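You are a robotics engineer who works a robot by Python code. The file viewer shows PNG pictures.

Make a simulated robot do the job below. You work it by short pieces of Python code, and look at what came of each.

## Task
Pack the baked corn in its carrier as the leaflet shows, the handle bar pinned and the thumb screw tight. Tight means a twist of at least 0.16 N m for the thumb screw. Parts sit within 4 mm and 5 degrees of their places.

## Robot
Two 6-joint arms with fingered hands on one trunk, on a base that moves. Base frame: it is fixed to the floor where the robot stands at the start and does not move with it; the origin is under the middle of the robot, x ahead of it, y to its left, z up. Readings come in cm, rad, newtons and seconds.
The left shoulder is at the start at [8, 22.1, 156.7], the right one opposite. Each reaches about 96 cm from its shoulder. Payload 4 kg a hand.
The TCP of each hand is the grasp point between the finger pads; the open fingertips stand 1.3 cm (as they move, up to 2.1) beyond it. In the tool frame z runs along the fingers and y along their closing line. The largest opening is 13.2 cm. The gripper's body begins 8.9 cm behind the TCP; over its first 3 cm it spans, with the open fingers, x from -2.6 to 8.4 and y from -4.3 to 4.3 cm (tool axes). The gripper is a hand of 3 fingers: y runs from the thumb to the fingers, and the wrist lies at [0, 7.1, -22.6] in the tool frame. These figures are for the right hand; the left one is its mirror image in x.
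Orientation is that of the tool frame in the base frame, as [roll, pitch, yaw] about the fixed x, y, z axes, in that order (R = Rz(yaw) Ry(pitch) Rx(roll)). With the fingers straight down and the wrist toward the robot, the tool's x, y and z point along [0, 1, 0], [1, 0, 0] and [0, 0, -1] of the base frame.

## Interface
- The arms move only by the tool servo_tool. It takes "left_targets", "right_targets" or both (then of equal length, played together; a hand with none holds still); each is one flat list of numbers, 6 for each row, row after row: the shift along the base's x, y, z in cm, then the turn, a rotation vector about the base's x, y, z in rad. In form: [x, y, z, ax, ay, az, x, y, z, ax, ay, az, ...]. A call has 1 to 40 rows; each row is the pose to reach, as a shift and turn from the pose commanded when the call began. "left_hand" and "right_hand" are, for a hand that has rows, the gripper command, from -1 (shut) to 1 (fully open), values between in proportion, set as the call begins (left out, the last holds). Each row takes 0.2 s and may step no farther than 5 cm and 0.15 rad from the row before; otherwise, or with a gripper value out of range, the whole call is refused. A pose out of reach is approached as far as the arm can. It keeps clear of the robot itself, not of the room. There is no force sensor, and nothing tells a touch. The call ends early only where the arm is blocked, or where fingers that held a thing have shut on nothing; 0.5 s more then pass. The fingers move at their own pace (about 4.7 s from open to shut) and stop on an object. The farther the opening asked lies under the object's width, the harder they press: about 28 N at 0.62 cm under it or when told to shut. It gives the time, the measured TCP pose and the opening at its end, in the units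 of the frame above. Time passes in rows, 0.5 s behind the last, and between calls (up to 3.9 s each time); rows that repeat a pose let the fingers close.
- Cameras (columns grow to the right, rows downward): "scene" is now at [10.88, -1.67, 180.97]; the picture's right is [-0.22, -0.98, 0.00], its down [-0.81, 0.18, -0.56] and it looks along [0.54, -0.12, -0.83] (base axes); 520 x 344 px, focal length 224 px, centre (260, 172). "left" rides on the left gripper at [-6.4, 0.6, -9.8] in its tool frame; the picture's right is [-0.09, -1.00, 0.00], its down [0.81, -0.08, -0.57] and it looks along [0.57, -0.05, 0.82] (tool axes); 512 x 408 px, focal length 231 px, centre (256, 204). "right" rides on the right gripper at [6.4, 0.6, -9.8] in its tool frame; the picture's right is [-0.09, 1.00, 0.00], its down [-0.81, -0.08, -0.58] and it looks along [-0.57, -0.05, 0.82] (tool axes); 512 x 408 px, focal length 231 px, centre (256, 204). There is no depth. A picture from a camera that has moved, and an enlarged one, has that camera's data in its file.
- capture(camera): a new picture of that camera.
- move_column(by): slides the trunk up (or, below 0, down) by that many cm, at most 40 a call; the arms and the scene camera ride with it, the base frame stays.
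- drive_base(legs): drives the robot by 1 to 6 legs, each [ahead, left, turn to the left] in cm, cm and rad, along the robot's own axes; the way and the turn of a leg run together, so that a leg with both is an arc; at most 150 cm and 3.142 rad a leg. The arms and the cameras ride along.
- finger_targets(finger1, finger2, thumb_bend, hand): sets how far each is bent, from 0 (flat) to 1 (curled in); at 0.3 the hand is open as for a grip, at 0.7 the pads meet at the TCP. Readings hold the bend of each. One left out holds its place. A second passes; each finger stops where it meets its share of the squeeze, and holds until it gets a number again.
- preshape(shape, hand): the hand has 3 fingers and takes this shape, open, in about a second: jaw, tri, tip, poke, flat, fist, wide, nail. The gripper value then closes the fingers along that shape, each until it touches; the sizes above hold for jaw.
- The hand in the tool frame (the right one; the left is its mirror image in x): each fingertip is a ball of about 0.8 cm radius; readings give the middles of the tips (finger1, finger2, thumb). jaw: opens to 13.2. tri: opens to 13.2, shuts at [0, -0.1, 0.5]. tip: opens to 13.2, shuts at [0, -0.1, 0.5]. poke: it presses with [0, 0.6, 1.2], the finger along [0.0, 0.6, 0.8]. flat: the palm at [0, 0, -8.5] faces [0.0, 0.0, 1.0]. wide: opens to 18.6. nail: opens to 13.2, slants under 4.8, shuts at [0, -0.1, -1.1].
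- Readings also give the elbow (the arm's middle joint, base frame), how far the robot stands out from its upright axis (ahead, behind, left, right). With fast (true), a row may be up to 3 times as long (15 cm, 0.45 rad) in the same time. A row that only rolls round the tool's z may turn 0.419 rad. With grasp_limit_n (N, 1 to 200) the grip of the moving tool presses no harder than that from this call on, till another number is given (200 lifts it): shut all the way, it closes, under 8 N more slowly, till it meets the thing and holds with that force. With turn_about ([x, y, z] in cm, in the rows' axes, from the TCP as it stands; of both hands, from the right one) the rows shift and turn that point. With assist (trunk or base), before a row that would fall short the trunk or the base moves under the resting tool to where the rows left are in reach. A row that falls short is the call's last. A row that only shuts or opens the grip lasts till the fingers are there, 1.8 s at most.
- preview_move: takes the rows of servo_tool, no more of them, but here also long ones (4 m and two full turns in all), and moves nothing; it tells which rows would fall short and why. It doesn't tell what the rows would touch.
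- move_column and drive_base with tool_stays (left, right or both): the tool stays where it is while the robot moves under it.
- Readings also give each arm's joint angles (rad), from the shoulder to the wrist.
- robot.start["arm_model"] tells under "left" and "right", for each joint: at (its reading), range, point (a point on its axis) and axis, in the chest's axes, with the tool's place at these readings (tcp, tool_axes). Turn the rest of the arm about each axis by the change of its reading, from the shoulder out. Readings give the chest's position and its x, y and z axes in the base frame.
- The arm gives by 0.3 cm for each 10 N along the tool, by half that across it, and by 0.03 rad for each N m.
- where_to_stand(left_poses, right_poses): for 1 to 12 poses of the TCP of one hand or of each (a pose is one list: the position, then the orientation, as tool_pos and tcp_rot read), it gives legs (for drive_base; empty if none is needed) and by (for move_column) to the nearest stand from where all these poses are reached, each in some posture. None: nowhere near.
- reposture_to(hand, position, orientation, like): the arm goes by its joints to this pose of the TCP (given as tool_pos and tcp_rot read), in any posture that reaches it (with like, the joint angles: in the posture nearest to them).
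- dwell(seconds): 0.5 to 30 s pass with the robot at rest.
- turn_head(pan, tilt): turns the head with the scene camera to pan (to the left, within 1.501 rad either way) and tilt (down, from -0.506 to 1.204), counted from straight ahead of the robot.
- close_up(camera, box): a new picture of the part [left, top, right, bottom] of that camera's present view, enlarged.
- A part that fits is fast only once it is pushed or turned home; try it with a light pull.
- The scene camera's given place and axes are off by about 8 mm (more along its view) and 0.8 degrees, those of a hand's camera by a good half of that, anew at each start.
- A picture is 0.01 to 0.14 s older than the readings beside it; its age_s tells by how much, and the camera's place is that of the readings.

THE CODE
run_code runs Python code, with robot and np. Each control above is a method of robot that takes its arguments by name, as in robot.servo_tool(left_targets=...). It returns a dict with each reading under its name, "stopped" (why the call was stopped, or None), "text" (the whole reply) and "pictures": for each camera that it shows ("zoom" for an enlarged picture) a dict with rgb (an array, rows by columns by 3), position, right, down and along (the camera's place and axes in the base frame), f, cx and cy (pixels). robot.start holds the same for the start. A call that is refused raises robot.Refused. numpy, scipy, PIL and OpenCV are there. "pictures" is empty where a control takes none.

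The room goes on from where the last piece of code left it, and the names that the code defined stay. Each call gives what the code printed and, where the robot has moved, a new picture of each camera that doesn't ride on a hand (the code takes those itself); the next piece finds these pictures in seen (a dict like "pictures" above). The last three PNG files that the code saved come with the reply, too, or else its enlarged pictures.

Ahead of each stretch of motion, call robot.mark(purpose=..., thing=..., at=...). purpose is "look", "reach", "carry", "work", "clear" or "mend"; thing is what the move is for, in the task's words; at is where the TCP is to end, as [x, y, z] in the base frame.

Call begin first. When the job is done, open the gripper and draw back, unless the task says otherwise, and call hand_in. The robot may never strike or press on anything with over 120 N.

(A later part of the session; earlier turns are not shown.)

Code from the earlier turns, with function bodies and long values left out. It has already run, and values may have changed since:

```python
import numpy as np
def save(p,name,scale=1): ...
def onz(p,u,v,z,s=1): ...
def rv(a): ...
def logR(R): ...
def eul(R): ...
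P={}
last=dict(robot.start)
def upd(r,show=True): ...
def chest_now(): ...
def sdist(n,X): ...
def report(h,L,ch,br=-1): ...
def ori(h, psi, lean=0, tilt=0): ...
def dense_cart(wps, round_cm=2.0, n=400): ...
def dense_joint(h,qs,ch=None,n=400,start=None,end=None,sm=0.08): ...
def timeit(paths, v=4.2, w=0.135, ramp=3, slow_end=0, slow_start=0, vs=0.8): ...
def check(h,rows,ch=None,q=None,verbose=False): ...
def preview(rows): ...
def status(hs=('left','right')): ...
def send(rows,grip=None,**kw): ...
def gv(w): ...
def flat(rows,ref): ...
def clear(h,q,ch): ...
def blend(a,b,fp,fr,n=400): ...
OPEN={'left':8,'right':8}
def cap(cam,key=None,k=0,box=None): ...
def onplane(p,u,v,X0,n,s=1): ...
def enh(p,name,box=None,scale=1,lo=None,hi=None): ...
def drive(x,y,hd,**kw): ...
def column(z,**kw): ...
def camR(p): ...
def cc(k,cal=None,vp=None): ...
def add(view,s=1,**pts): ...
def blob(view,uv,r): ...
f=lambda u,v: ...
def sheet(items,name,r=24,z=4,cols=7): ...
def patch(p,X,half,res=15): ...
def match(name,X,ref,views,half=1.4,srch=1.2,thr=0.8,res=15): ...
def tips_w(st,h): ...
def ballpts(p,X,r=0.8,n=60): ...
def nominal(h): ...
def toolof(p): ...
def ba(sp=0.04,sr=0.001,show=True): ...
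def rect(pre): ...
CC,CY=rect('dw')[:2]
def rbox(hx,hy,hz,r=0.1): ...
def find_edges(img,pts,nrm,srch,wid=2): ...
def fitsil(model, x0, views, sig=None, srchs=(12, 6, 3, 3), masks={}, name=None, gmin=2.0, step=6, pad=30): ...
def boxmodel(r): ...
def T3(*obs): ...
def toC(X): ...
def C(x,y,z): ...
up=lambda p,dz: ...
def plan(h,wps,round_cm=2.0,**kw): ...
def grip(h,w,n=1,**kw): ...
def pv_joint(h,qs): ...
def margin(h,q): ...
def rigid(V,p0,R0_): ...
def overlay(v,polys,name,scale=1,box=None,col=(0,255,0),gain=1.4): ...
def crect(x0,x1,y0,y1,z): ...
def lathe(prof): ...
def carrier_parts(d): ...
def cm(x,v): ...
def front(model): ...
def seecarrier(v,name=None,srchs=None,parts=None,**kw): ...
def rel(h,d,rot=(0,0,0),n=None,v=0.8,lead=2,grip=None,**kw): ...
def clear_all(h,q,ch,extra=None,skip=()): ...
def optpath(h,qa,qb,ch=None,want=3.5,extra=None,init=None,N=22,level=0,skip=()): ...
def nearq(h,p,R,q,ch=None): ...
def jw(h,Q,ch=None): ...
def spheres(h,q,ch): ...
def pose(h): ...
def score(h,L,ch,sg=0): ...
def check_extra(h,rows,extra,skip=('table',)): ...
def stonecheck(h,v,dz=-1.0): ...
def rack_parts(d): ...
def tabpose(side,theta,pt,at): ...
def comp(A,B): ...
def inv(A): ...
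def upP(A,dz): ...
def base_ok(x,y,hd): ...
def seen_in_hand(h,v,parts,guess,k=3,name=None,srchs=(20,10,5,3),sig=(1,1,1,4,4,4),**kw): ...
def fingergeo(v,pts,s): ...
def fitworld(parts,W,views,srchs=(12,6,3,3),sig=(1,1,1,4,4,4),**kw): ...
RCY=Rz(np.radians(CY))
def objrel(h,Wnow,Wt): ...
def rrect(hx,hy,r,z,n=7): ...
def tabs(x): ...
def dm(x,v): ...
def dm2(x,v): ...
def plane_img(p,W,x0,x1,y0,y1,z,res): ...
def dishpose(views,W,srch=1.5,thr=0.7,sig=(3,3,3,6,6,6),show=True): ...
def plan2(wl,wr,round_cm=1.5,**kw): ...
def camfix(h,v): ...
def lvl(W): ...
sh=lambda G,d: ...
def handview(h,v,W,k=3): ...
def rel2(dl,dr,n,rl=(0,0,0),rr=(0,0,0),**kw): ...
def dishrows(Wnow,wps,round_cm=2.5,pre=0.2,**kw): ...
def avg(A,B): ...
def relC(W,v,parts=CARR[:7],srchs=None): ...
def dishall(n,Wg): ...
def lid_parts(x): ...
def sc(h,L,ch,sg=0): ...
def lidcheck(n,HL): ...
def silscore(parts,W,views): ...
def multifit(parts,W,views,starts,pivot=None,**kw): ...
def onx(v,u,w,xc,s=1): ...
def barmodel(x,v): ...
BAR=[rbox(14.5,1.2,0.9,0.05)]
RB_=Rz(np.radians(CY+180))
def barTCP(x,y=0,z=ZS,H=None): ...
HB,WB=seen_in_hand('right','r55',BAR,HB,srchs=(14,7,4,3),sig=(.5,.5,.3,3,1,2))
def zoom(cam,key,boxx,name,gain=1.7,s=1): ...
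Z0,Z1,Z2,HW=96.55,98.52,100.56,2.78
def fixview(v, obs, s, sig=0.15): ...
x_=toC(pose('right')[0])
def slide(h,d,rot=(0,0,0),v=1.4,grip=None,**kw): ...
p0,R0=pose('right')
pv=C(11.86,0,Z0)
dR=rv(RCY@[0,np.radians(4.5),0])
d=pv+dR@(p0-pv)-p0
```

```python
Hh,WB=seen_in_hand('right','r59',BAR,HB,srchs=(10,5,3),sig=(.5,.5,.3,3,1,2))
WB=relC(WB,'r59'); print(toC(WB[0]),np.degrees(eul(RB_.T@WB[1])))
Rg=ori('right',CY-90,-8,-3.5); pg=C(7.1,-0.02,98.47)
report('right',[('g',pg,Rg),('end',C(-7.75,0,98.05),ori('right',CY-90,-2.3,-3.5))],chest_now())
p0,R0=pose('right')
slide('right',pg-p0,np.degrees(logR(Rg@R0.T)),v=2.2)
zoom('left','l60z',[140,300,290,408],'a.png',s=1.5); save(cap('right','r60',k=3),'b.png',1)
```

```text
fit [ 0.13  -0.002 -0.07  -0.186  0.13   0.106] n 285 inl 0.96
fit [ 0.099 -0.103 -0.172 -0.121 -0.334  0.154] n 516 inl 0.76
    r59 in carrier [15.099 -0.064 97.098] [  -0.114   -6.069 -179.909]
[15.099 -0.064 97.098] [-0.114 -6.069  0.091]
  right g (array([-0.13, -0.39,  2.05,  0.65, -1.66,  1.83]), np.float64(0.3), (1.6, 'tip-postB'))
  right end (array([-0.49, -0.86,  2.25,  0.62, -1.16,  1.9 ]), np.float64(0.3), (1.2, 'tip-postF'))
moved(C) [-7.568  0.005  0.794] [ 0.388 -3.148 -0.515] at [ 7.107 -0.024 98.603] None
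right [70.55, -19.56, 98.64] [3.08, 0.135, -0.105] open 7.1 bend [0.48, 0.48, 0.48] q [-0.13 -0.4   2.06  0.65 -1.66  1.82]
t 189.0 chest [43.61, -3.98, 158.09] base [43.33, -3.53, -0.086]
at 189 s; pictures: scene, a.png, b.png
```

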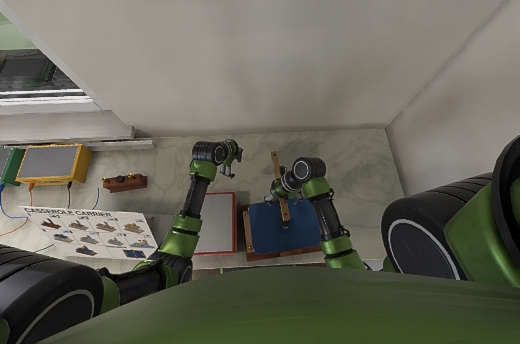

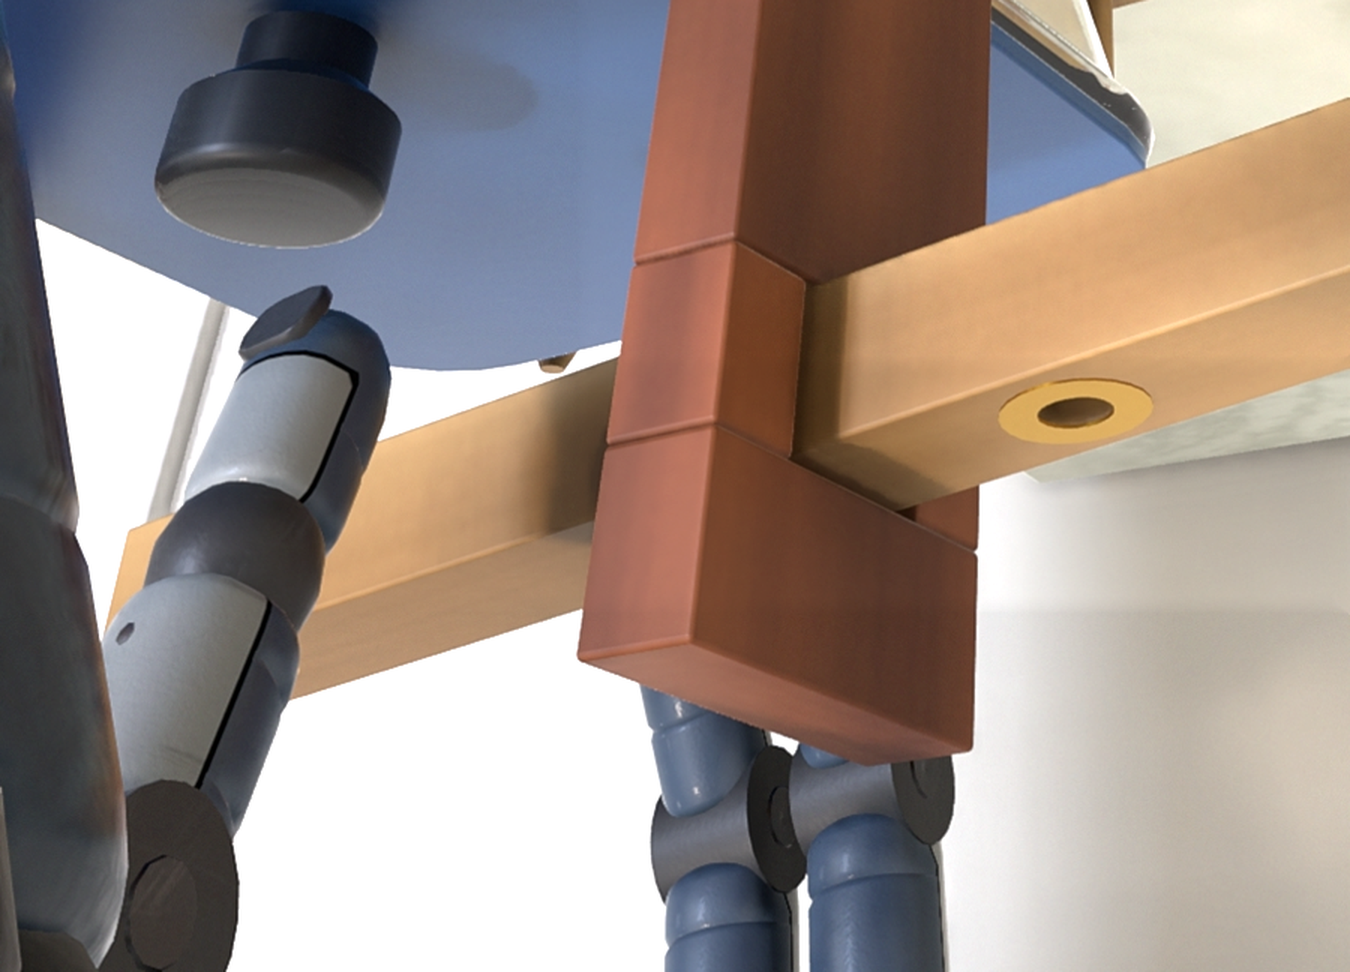

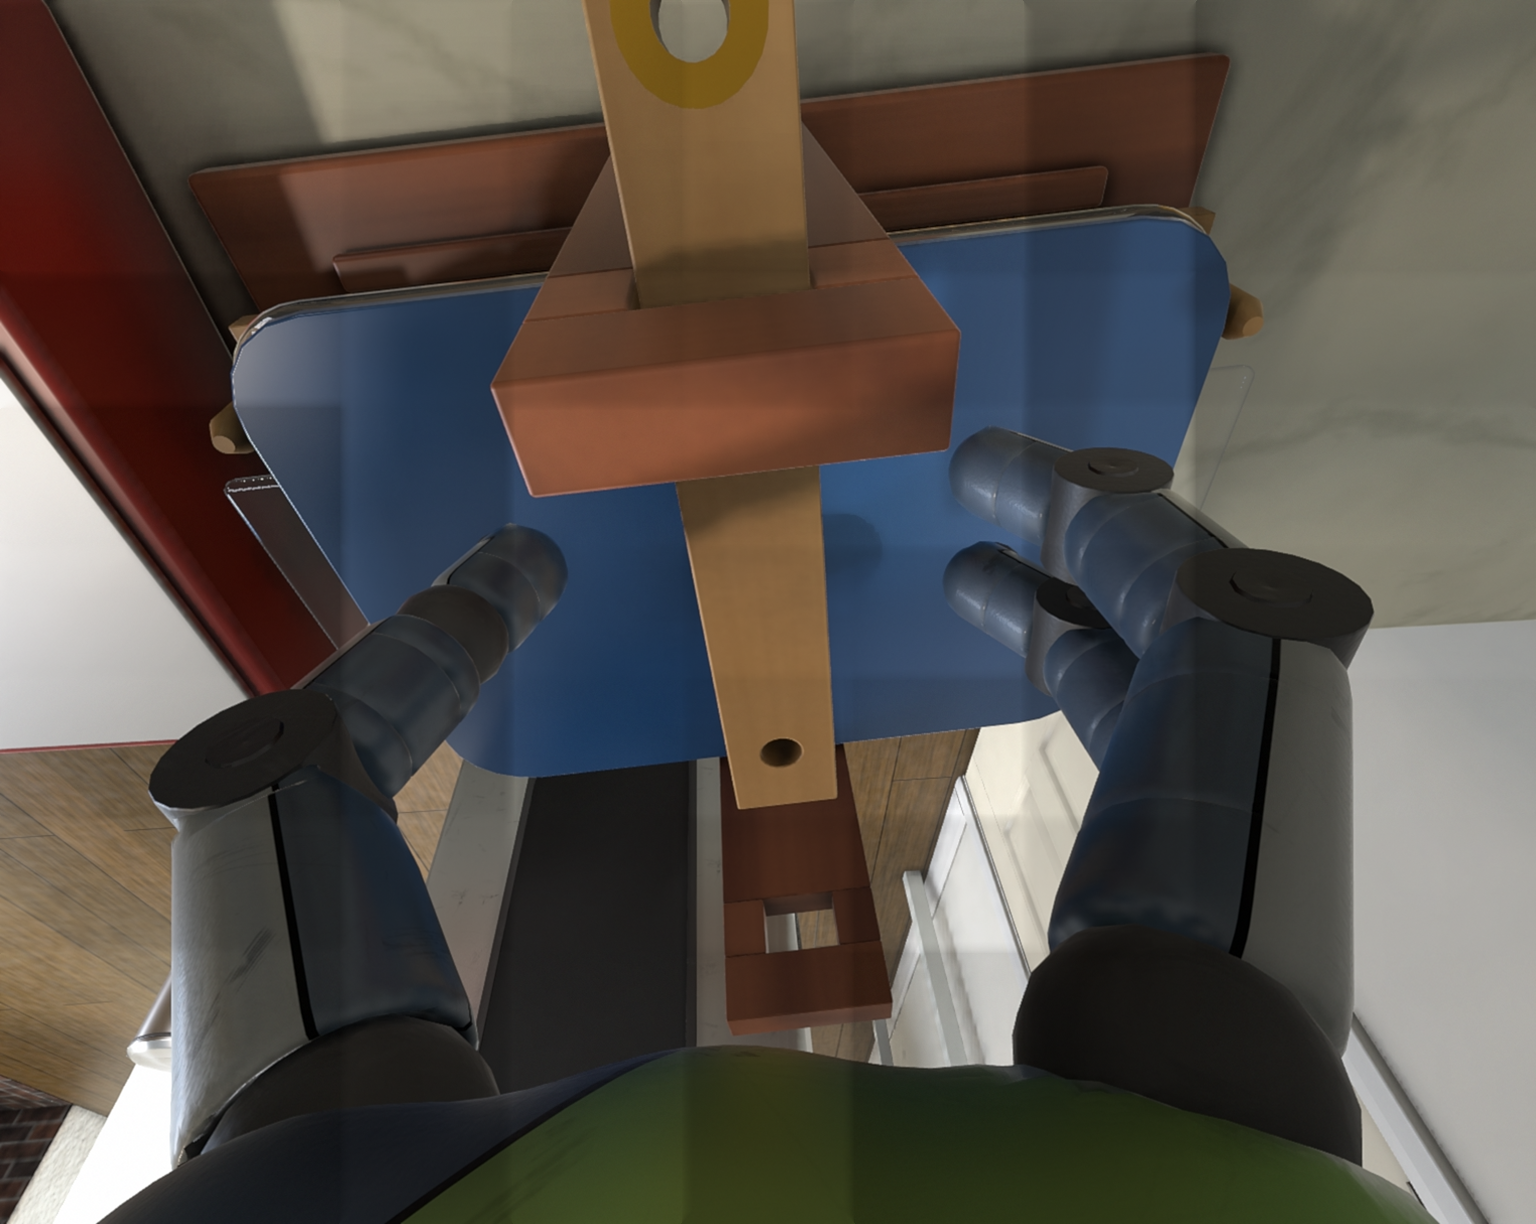

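```python
d=RCY@[0.35,-0.03,-0.08]
r=upd(robot.servo_tool(right_targets=[float(x) for t in [0.25,0.5,0.75]+[1]*7 for x in np.r_[d*t,0,0,0]],right_hand=-1)); status(['right']); print(last['right_fingertips']); OPEN['right']=last['right_opening']
HB2,WB=seen_in_hand('right','r61',BAR,comp(inv(pose('right')),WB),srchs=(10,5,3),sig=(.5,.5,.3,3,1,2),name='c.png')
print(HB2[0],np.degrees(eul(HB2[1])))
WB=relC(WB,'r61'); print(toC(WB[0]),np.degrees(eul(RB_.T@WB[1])))
zoom('left','l61z',[140,300,290,408],'a.png',s=1.5); save(P['r61'],'b.png',1)
```

```text
right [70.81, -19.64, 98.34] [3.079, 0.134, -0.102] open 2.06 bend [0.65, 0.65, 0.63] q [-0.12 -0.39  2.05  0.65 -1.66  1.82]
t 193.4 chest [43.58, -3.95, 158.08] base [43.33, -3.53, -0.086]
[[1.21, 1.58, 0.47], [-1.12, 1.73, 0.46], [0.02, -1.8, 0.3]]
Traceback (most recent call last):
  File "code119", line 3, in <module>
    HB2,WB=seen_in_hand('right','r61',BAR,comp(inv(pose('right')),WB),srchs=(10,5,3),sig=(.5,.5,.3,3,1,2),name='c.png')
           ~~~~~~~~~~~~^^^^^^^^^^^^^^^^^^^^^^^^^^^^^^^^^^^^^^^^^^^^^^^^^^^^^^^^^^^^^^^^^^^^^^^^^^^^^^^^^^^^^^^^^^^^^^^^
  File "code55", line 6, in seen_in_hand
    x=fitsil(front(rigid(parts,*W)),np.zeros(6),[v],sig=sig,srchs=srchs,name=name,**kw)
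  File "code26", line 37, in fitsil
    s=least_squares(res,x); x=s.x
  File "code26", line 35, in res
    r=np.concatenate([((proj(C[v],M[v][bi][A])*(1-t)+proj(C[v],M[v][bi][B])*t-e)*nr).sum(1) for v,bi,A,B,t,e,nr in obs])
ValueError: need at least one array to concatenate
at 193 s; pictures: scene, 2105_zoom.png, 2106_zoom.png, 2107_zoom.png
```

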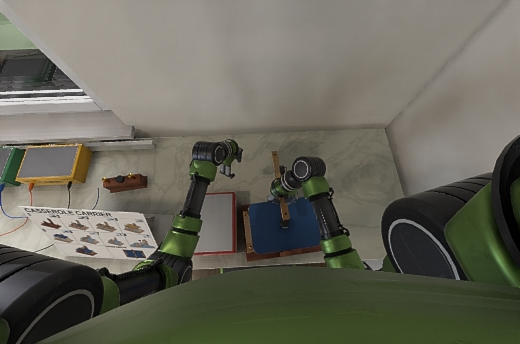

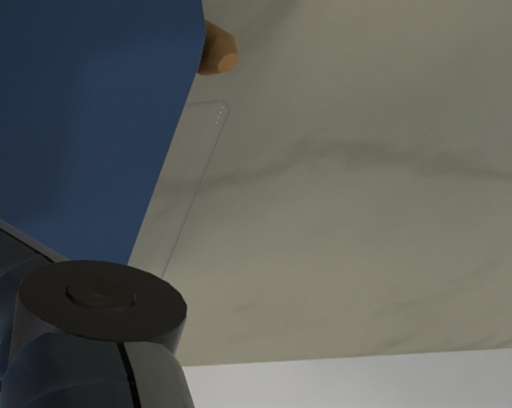

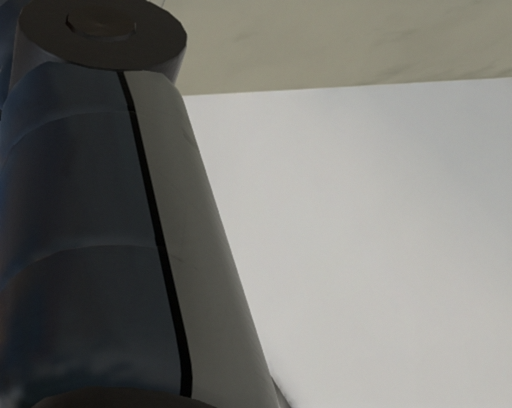

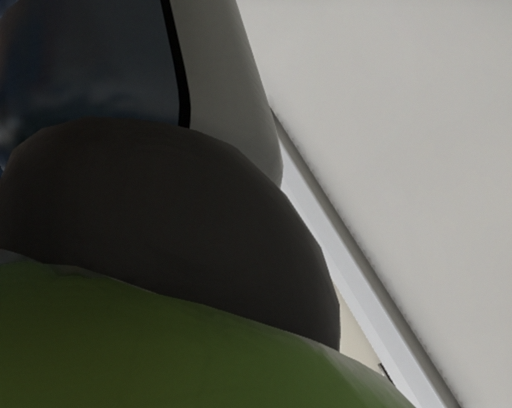

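```python
BARF=[rbox(8.5,1.2,0.89,0.05)+[6,0,0]]
HB2,WB=seen_in_hand('right','r61',BARF,comp(inv(pose('right')),WB),srchs=(14,8,5,3),sig=(.5,.5,.3,3,1,2),name='c.png')
print(HB2[0],np.degrees(eul(HB2[1])))
WB=relC(WB,'r61'); print(toC(WB[0]),np.degrees(eul(RB_.T@WB[1])))
zoom('left','l61z',[140,300,290,408],'a.png',s=1.5); save(P['r61'],'b.png',1)
```

```text
fit [-0.112 -0.053 -0.058 -0.105 -0.659 -0.398] n 229 inl 0.93
[7.754 0.031 0.256] [ 176.272   -2.326 -179.466]
fit [-0.052 -0.113 -0.096 -0.045 -0.008  0.139] n 537 inl 0.75
    r61 in carrier [14.997 -0.072 97.12 ] [ -0.116  -5.495 179.578]
[14.997 -0.072 97.12 ] [-0.116 -5.495 -0.422]
at 193 s; pictures: c.png, a.png, b.png
```

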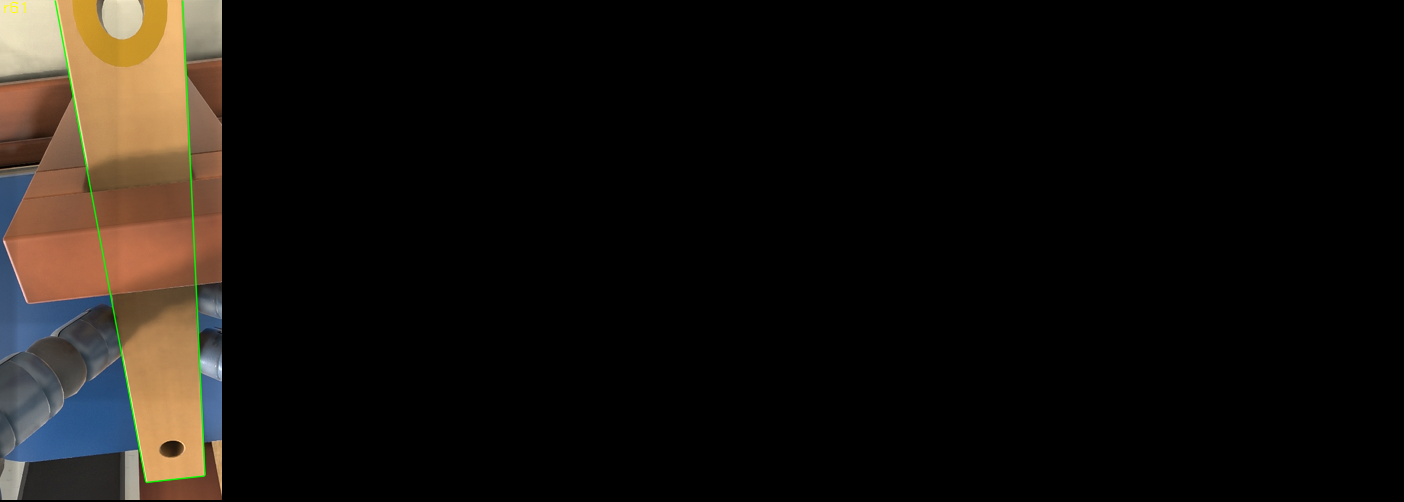

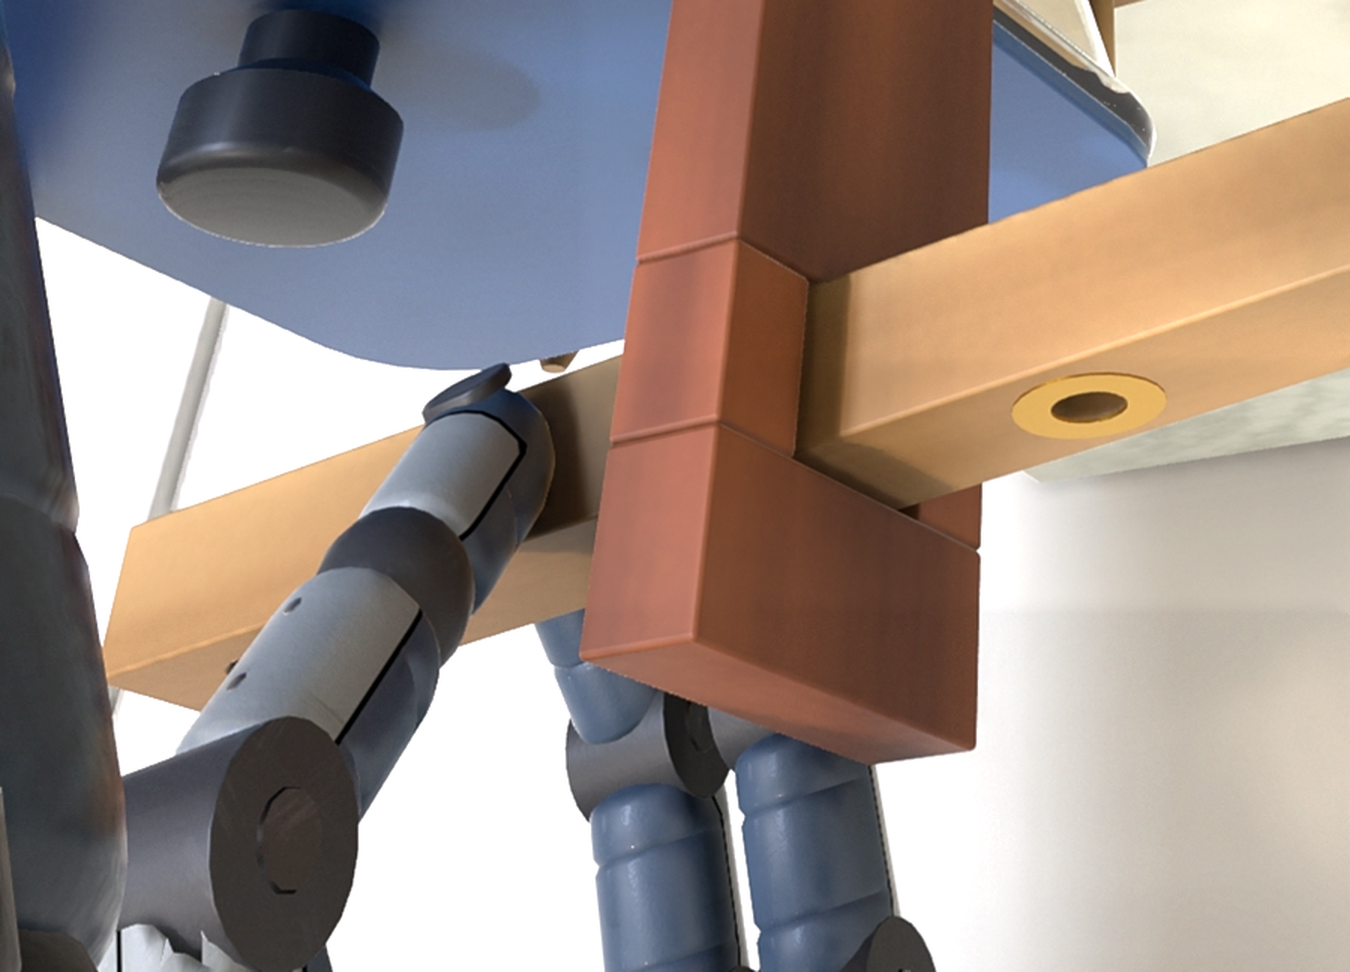

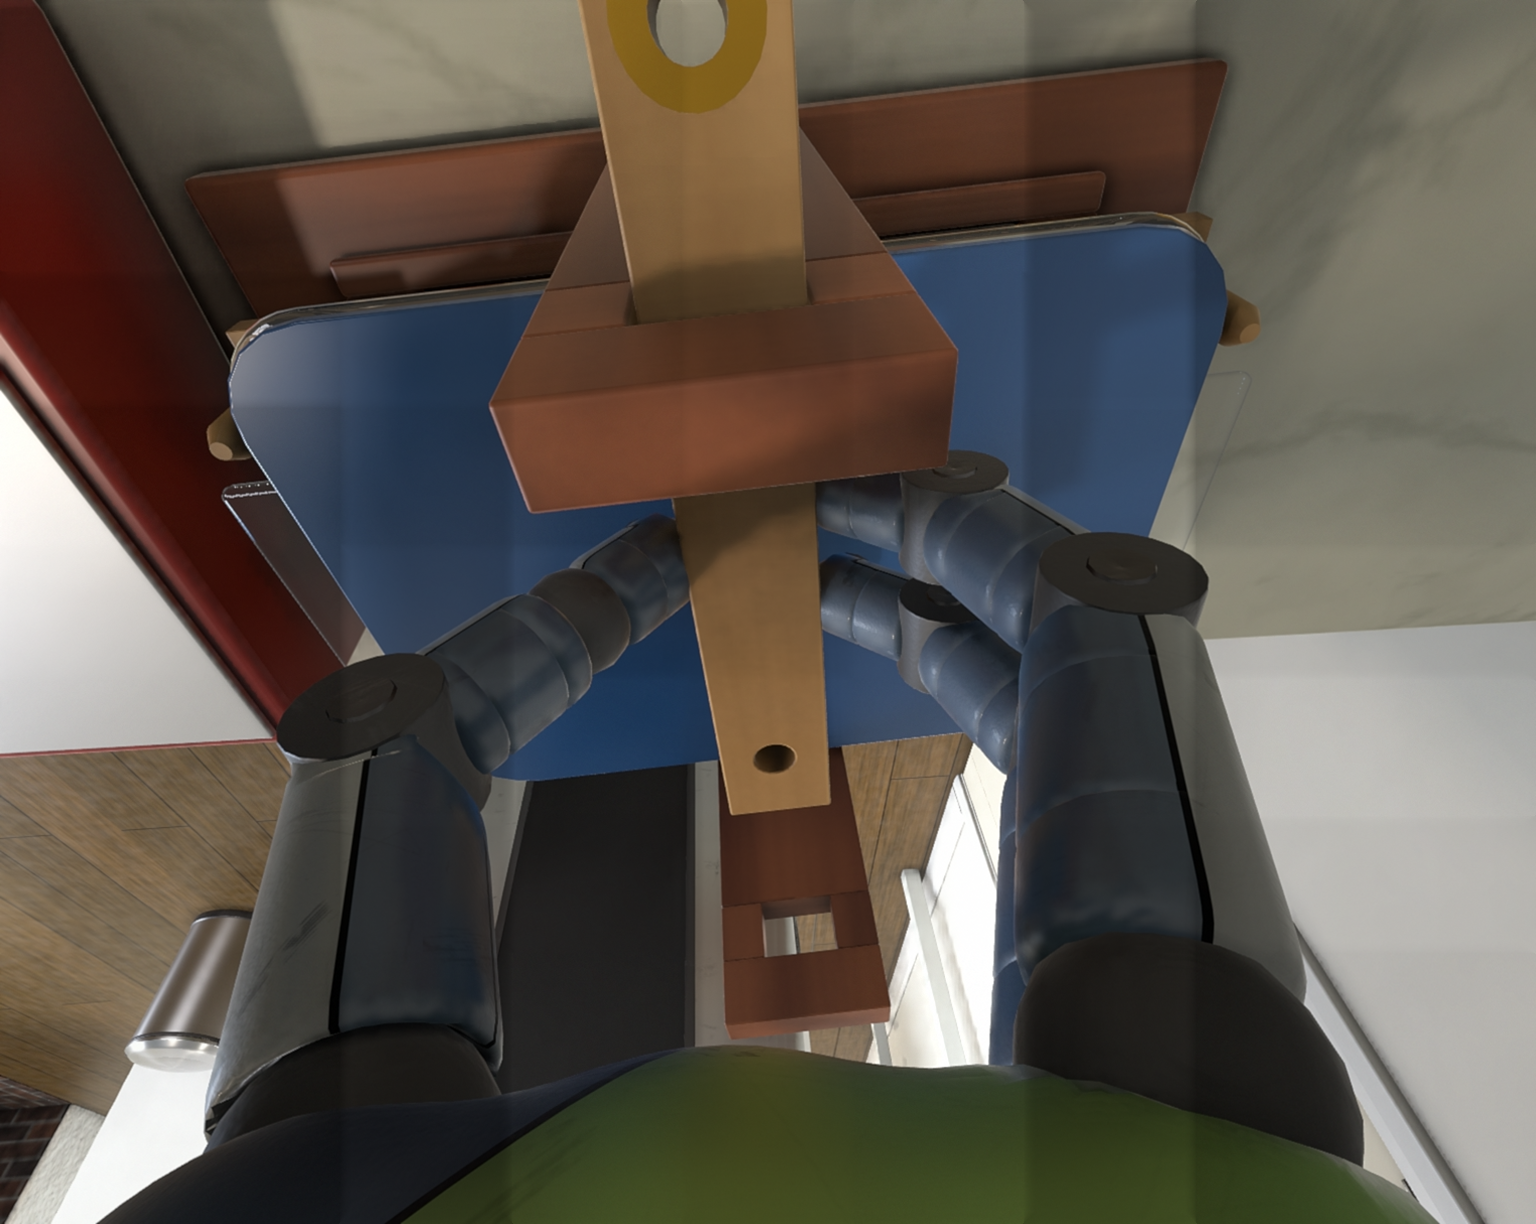

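```python
robot.mark(purpose='carry',thing='handle bar',at=[float(x) for x in C(-7.7,0,98.0)])
Tnow=comp(WB,inv(HB2)); print(toC(Tnow[0]))
def rows_rel(h,Tnow,Ts,**kw):
    a={h+'_targets':[float(x) for Tt in Ts for x in np.r_[Tt[0]-Tnow[0],logR(Tt[1]@Tnow[1].T)]]}
    p0=pose(h); r=upd(robot.servo_tool(**a,**kw)); p1=pose(h); print('moved(C)',RCY.T@(p1[0]-p0[0]),RCY.T@np.degrees(logR(p1[1]@p0[1].T)),'at',toC(p1[0]),r.get('stopped')); status([h]); return r
Ts=[]
for xc,th in [(14.85,2.7),(14.3,0.3),(13.2,0),(11.7,0),(10.2,0),(8.7,0),(7.2,0),(5.8,0),(4.85,0)]:
    z=97.50-(xc-11.6)*np.tan(np.radians(th)); Ts.append(comp((C(xc,0,z),RB_@rv([0,-np.radians(th),0])),inv(HB2))); print(toC(Ts[-1][0]))
rows_rel('right',Tnow,Ts)
zoom('left','l62z',[140,300,340,408],'a.png',s=1.25); zoom('right','r62z',[195,220,335,350],'b.png',s=1.5)
```

```text
[ 7.35  -0.02  98.431]
[ 7.149 -0.004 98.283]
[ 6.566 -0.004 98.099]
[ 5.463 -0.004 98.072]
[ 3.963 -0.004 98.072]
[ 2.463 -0.004 98.072]
[ 0.963 -0.004 98.072]
[-0.537 -0.004 98.072]
[-1.937 -0.004 98.072]
[-2.887 -0.004 98.072]
moved(C) [-10.053   0.029  -0.203] [-0.26  -5.488  0.288] at [-2.707 -0.062 98.135] None
right [60.73, -18.56, 98.17] [3.074, 0.04, -0.097] open 2.1 bend [0.65, 0.65, 0.63] q [-0.29 -0.73  2.22  0.62 -1.36  1.79]
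t 195.8 chest [43.58, -3.99, 158.08] base [43.33, -3.53, -0.086]
at 196 s; pictures: scene, a.png, b.png
```

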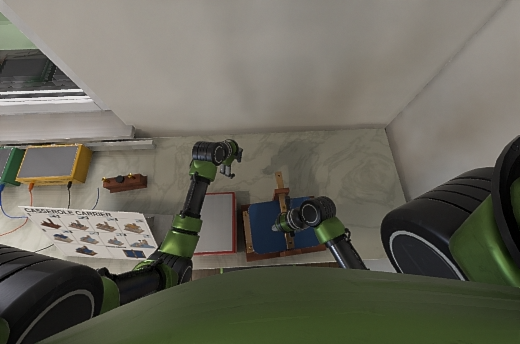

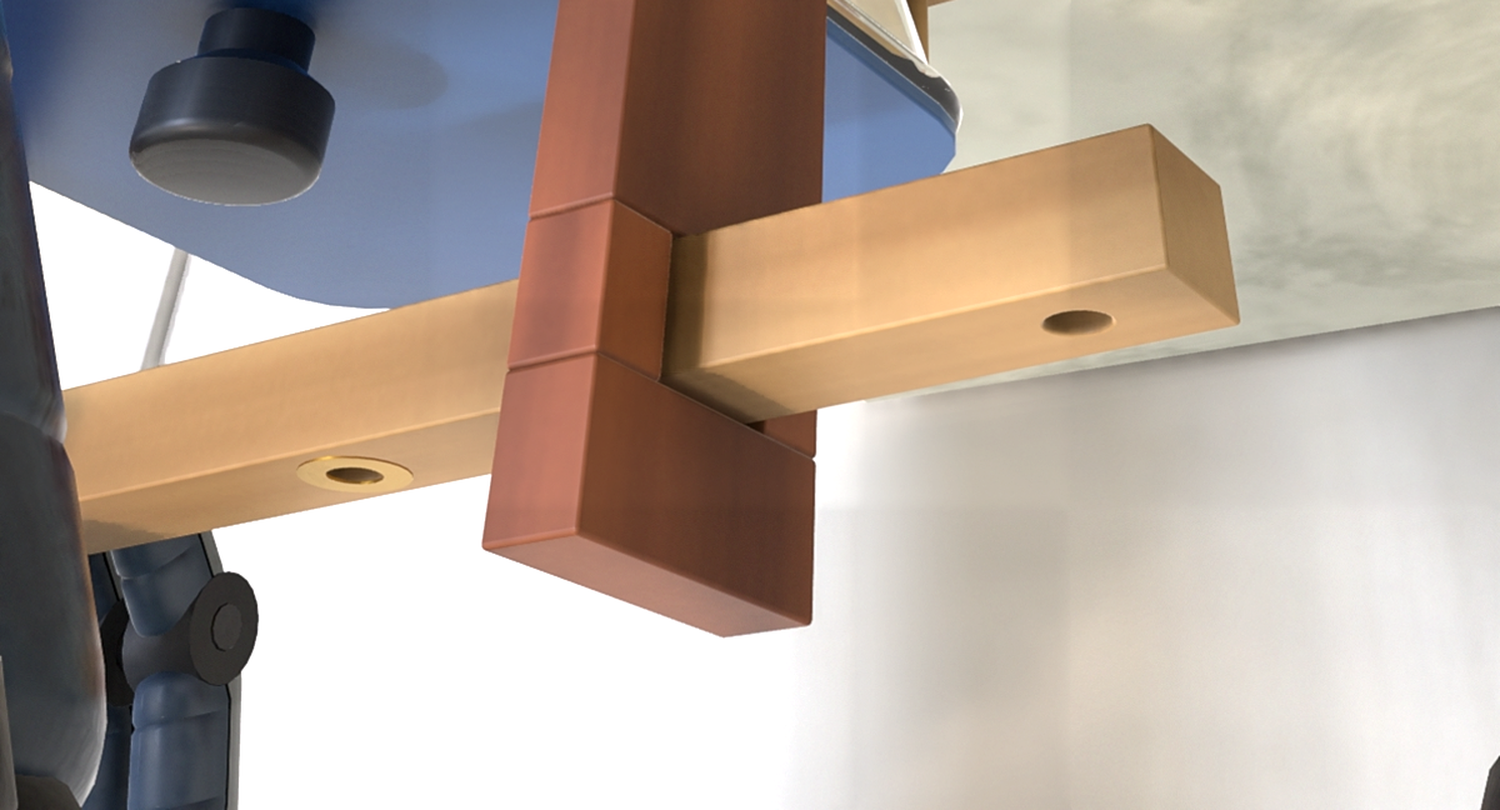

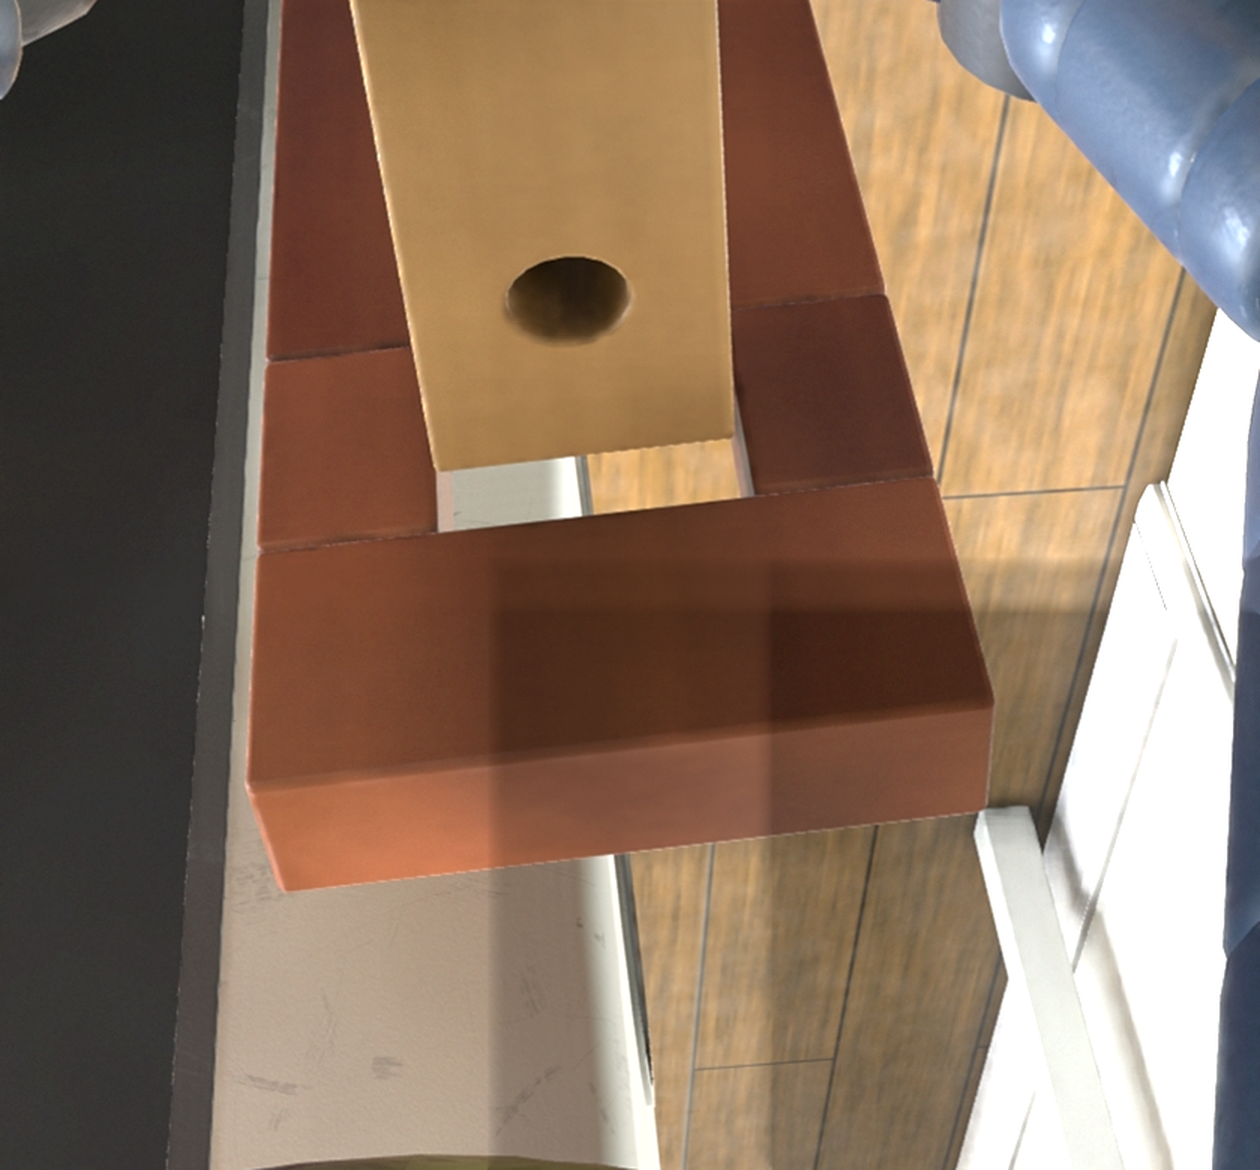

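```python
fixview('l62z',[((11.86,HW,Z0),(613,196)),((11.86,HW,Z1),(597,351)),((10.27,HW,Z0),(528,219.5)),((10.27,HW,Z1),(507,371)),((11.86,-HW,Z1),(816,458)),((11.86,HW,Z2),(577,534)),((10.27,HW,Z2),(481,549)),((11.86,-HW,Z2),(812,626))],1.25)
fixview('r62z',[((-10.27,HW,Z0),(267,361)),((-10.27,-HW,Z0),(886,293)),((-10.27,HW,Z1),(258,552)),((-10.27,-HW,Z1),(936,477)),((-10.27,HW,Z2),(247,790)),((-10.27,-HW,Z2),(995,703)),((-11.86,HW,Z2),(285,892)),((-11.86,-HW,Z2),(987,810))],1.5)
for uv in [(1149,123),(1166,266),(830,202),(520,280),(66,392),(80,500),(495,409)]: print(uv,toC(onplane(cc('l62z'),*uv,C(0,1.2,0),RCY[:,1],1.25)))
for uv in [(1240,324),(1220,184),(820,409),(490,473),(90,555)]: print(uv,toC(onplane(cc('l62z'),*uv,C(0,-1.2,0),RCY[:,1],1.25)))
for uv in [(1079,322),(354,475)]: print(uv,toC(onplane(cc('l62z'),*uv,C(0,0,0),RCY[:,1],1.25)))
for z in (98.3,98.4,98.5): print(z,[toC(onz(cc('r62z'),u/1.5,w/1.5,z)) for u,w in [(437,472),(734,438),(569,300)]])
zoom('right','r62y',[195,0,275,60],'a.png',s=2); zoom('scene','s62',[255,160,315,265],'b.png',s=2)
```

```text
l62z shift [0.08  0.13  0.071] res [ 1.3  0.6  0.7 -0.1 -0.8 -0.5 -1.4 -0.1  0.2  1.4  0.9 -1.1 -1.2  0.4  0.3 -0.6]
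r62z shift [0.008 0.104 0.161] res [ 0.8 -0.2 -0.4 -1.6  1.2 -0.7 -1.3 -2.1  1.4 -0.7 -0.2  0.  -0.9  2.2 -0.8  2.8]
(1149, 123) [19.529  1.2   96.574]
(1166, 266) [19.537  1.2   98.334]
(830, 202) [14.52   1.2   96.611]
(520, 280) [ 8.909  1.2   96.67 ]
(66, 392) [-1.037  1.2   96.738]
(80, 500) [ 0.157  1.2   98.458]
(495, 409) [ 8.783  1.2   98.382]
(1240, 324) [19.527 -1.2   98.323]
(1220, 184) [19.524 -1.2   96.541]
(820, 409) [12.908 -1.2   98.378]
(490, 473) [ 6.742 -1.2   98.391]
(90, 555) [-2.211 -1.2   98.477]
(1079, 322) [17.725 -0.    98.342]
(354, 475) [ 4.993 -0.    98.46 ]
98.3 [array([-9.8  ,  1.259, 98.3  ]), array([-9.799, -1.174, 98.3  ]), array([-7.911,  0.029, 98.3  ])]
98.4 [array([-9.668,  1.247, 98.4  ]), array([-9.666, -1.164, 98.4  ]), array([-7.796,  0.028, 98.4  ])]
98.5 [array([-9.535,  1.234, 98.5  ]), array([-9.534, -1.154, 98.5  ]), array([-7.681,  0.027, 98.5  ])]
at 196 s; pictures: a.png, b.png
```

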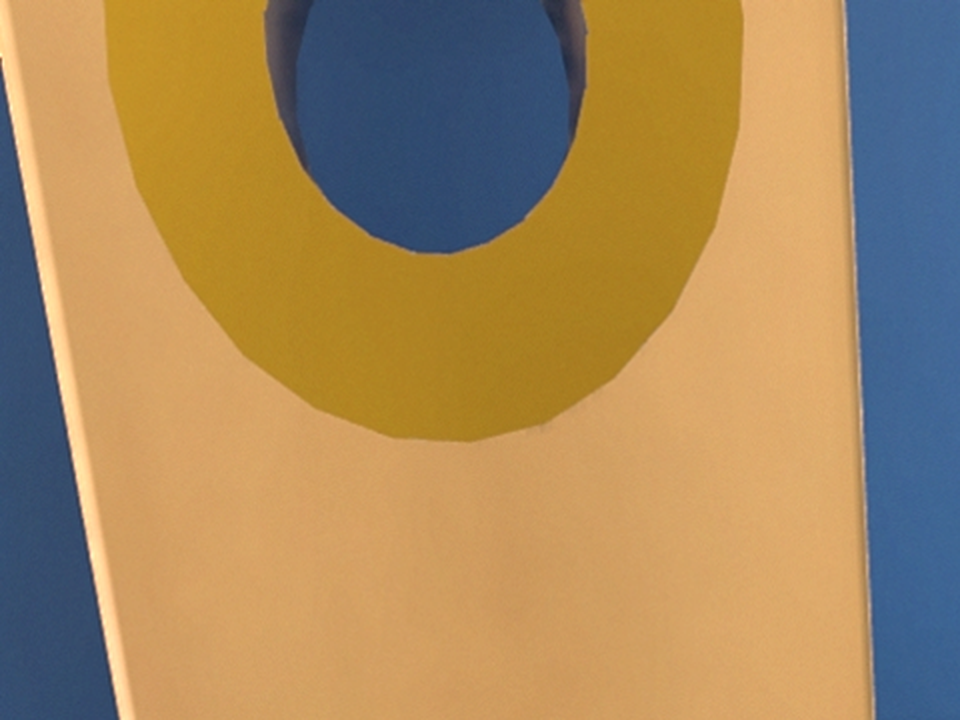

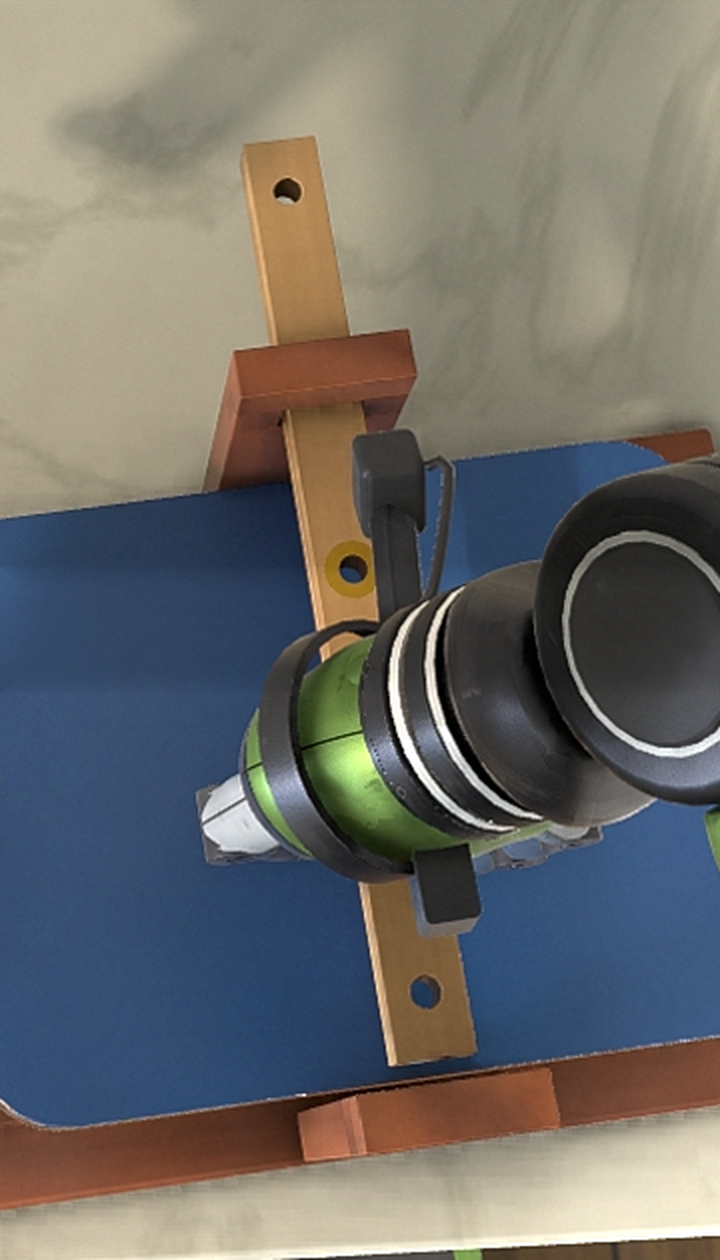

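```python
T0=(np.zeros(3),np.eye(3))
rows_rel('right',T0,[(RCY@d,np.eye(3)) for d in ([-0.35,-0.03,-0.09],[-0.8,-0.03,-0.09],[-1.25,-0.03,-0.09])])
zoom('left','l63z',[140,300,340,408],'a.png',s=1.25); zoom('right','r63z',[195,220,335,350],'b.png',s=1.5);
```

```text
moved(C) [-1.297 -0.035 -0.154] [-0.061  0.077  0.079] at [-4.005 -0.098 97.981] None
right [59.51, -18.52, 98.04] [3.073, 0.041, -0.095] open 2.1 bend [0.65, 0.65, 0.63] q [-0.33 -0.76  2.23  0.62 -1.32  1.81]
t 196.9 chest [43.57, -4.01, 158.09] base [43.33, -3.53, -0.086]
at 197 s; pictures: scene, a.png, b.png
```

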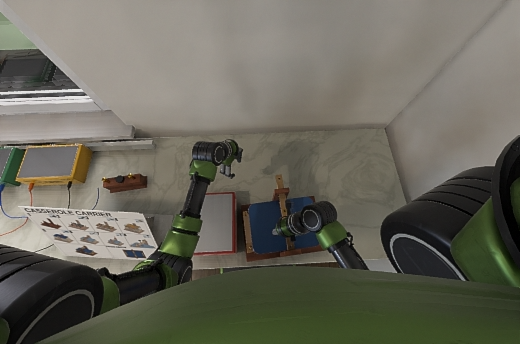

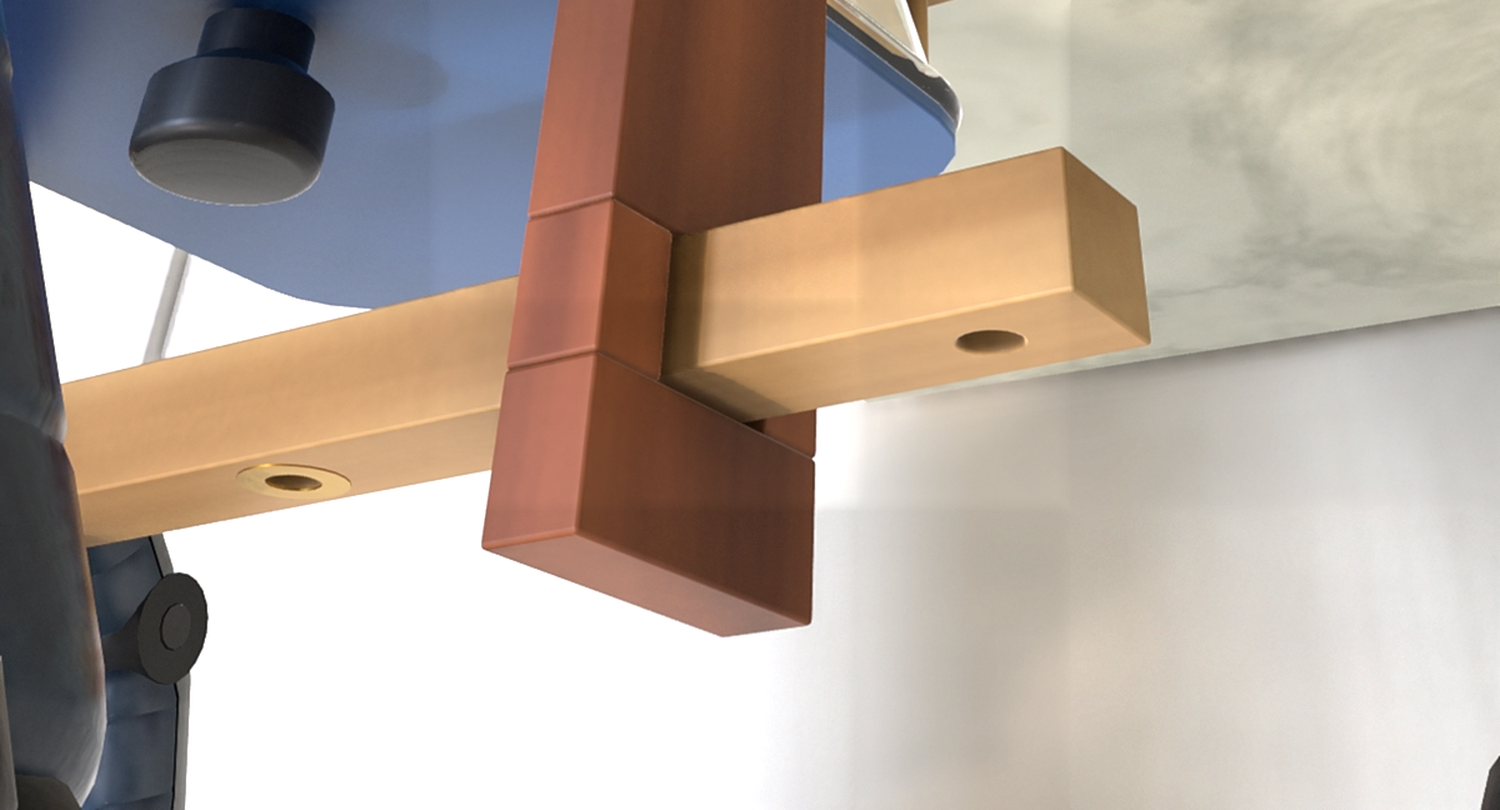

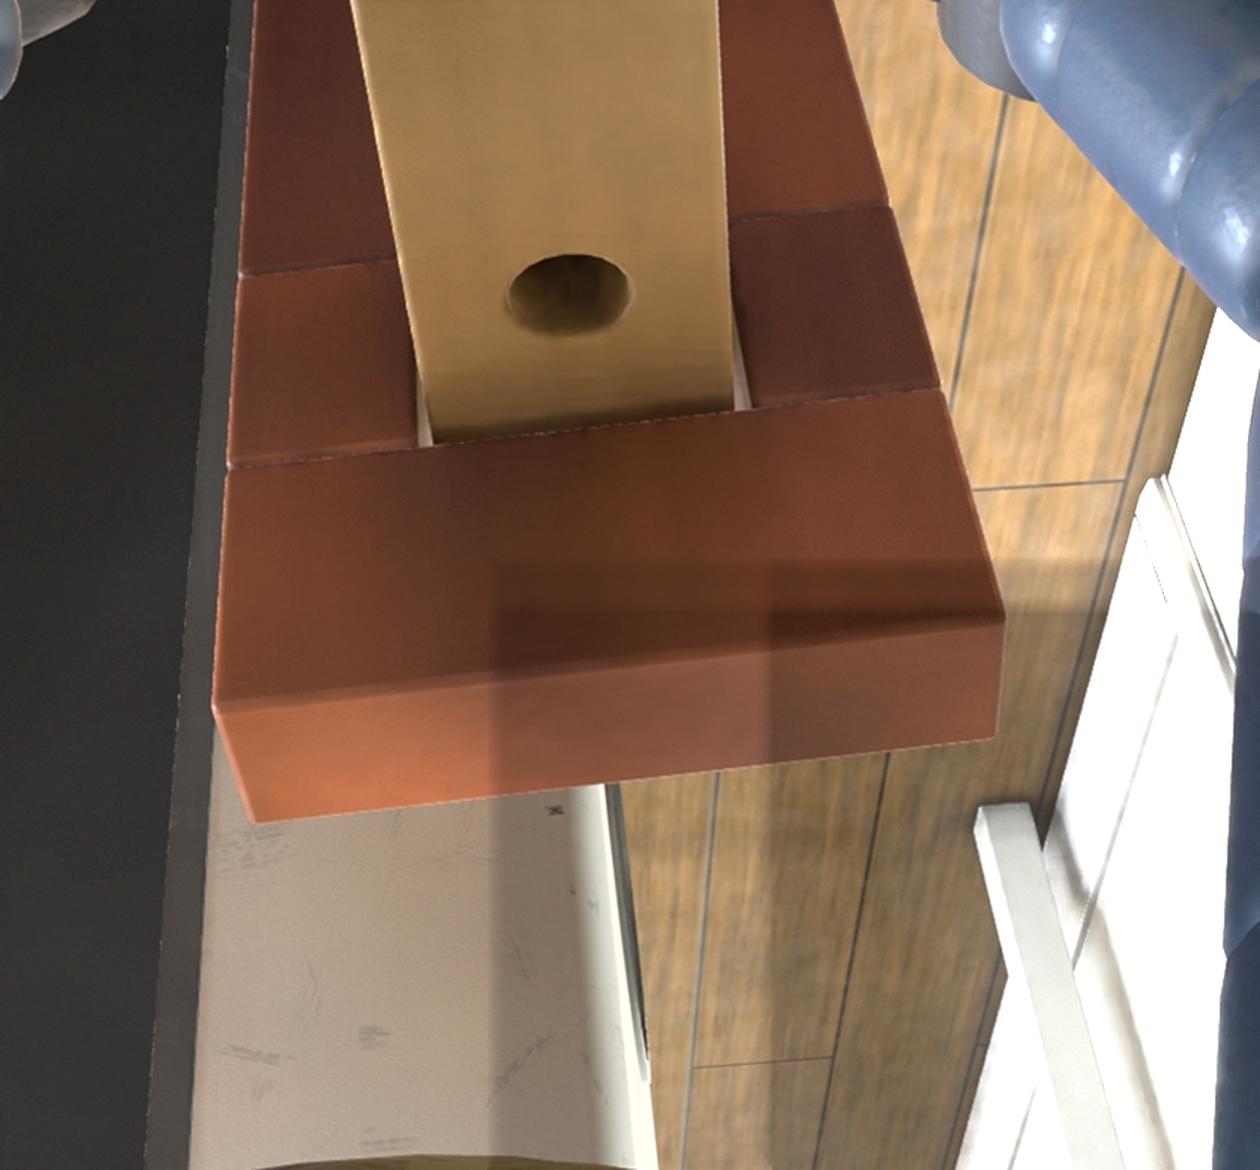

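```python
LO2=[((11.86,HW,Z0),(613,196)),((11.86,HW,Z1),(597,351)),((10.27,HW,Z0),(528,219.5)),((10.27,HW,Z1),(507,371)),((11.86,-HW,Z1),(816,458)),((11.86,HW,Z2),(577,534)),((10.27,HW,Z2),(481,549)),((11.86,-HW,Z2),(812,626))]
fixview('l63z',LO2,1.25)
xs=[toC(onplane(cc('l63z'),*uv,C(0,0,0),RCY[:,1],1.25)) for uv in [(991.5,341.5),(294,482)]]; print(xs)
slide('right',RCY@[-xs[1][0],0.0,0.0],v=1.2)
zoom('left','l64z',[140,300,340,408],'a.png',s=1.25); save(cap('right','r64',k=3),'b.png'); zoom('scene','s64',[255,175,315,275],'c.png',s=2);
```

```text
l63z shift [0.088 0.139 0.065] res [ 1.3  0.6  0.7 -0.1 -0.8 -0.5 -1.4 -0.1  0.2  1.4  0.9 -1.2 -1.2  0.4  0.3 -0.5]
[array([16.401,  0.   , 98.367]), array([ 3.699,  0.   , 98.391])]
moved(C) [-3.69  -0.003 -0.003] [ 0.13  -0.012 -0.053] at [-7.695 -0.101 97.978] None
right [55.82, -18.09, 97.94] [3.074, 0.04, -0.097] open 2.11 bend [0.65, 0.65, 0.63] q [-0.51 -0.86  2.25  0.61 -1.16  1.92]
t 198.9 chest [43.56, -4.02, 158.09] base [43.33, -3.53, -0.086]
at 199 s; pictures: scene, a.png, b.png, c.png
```

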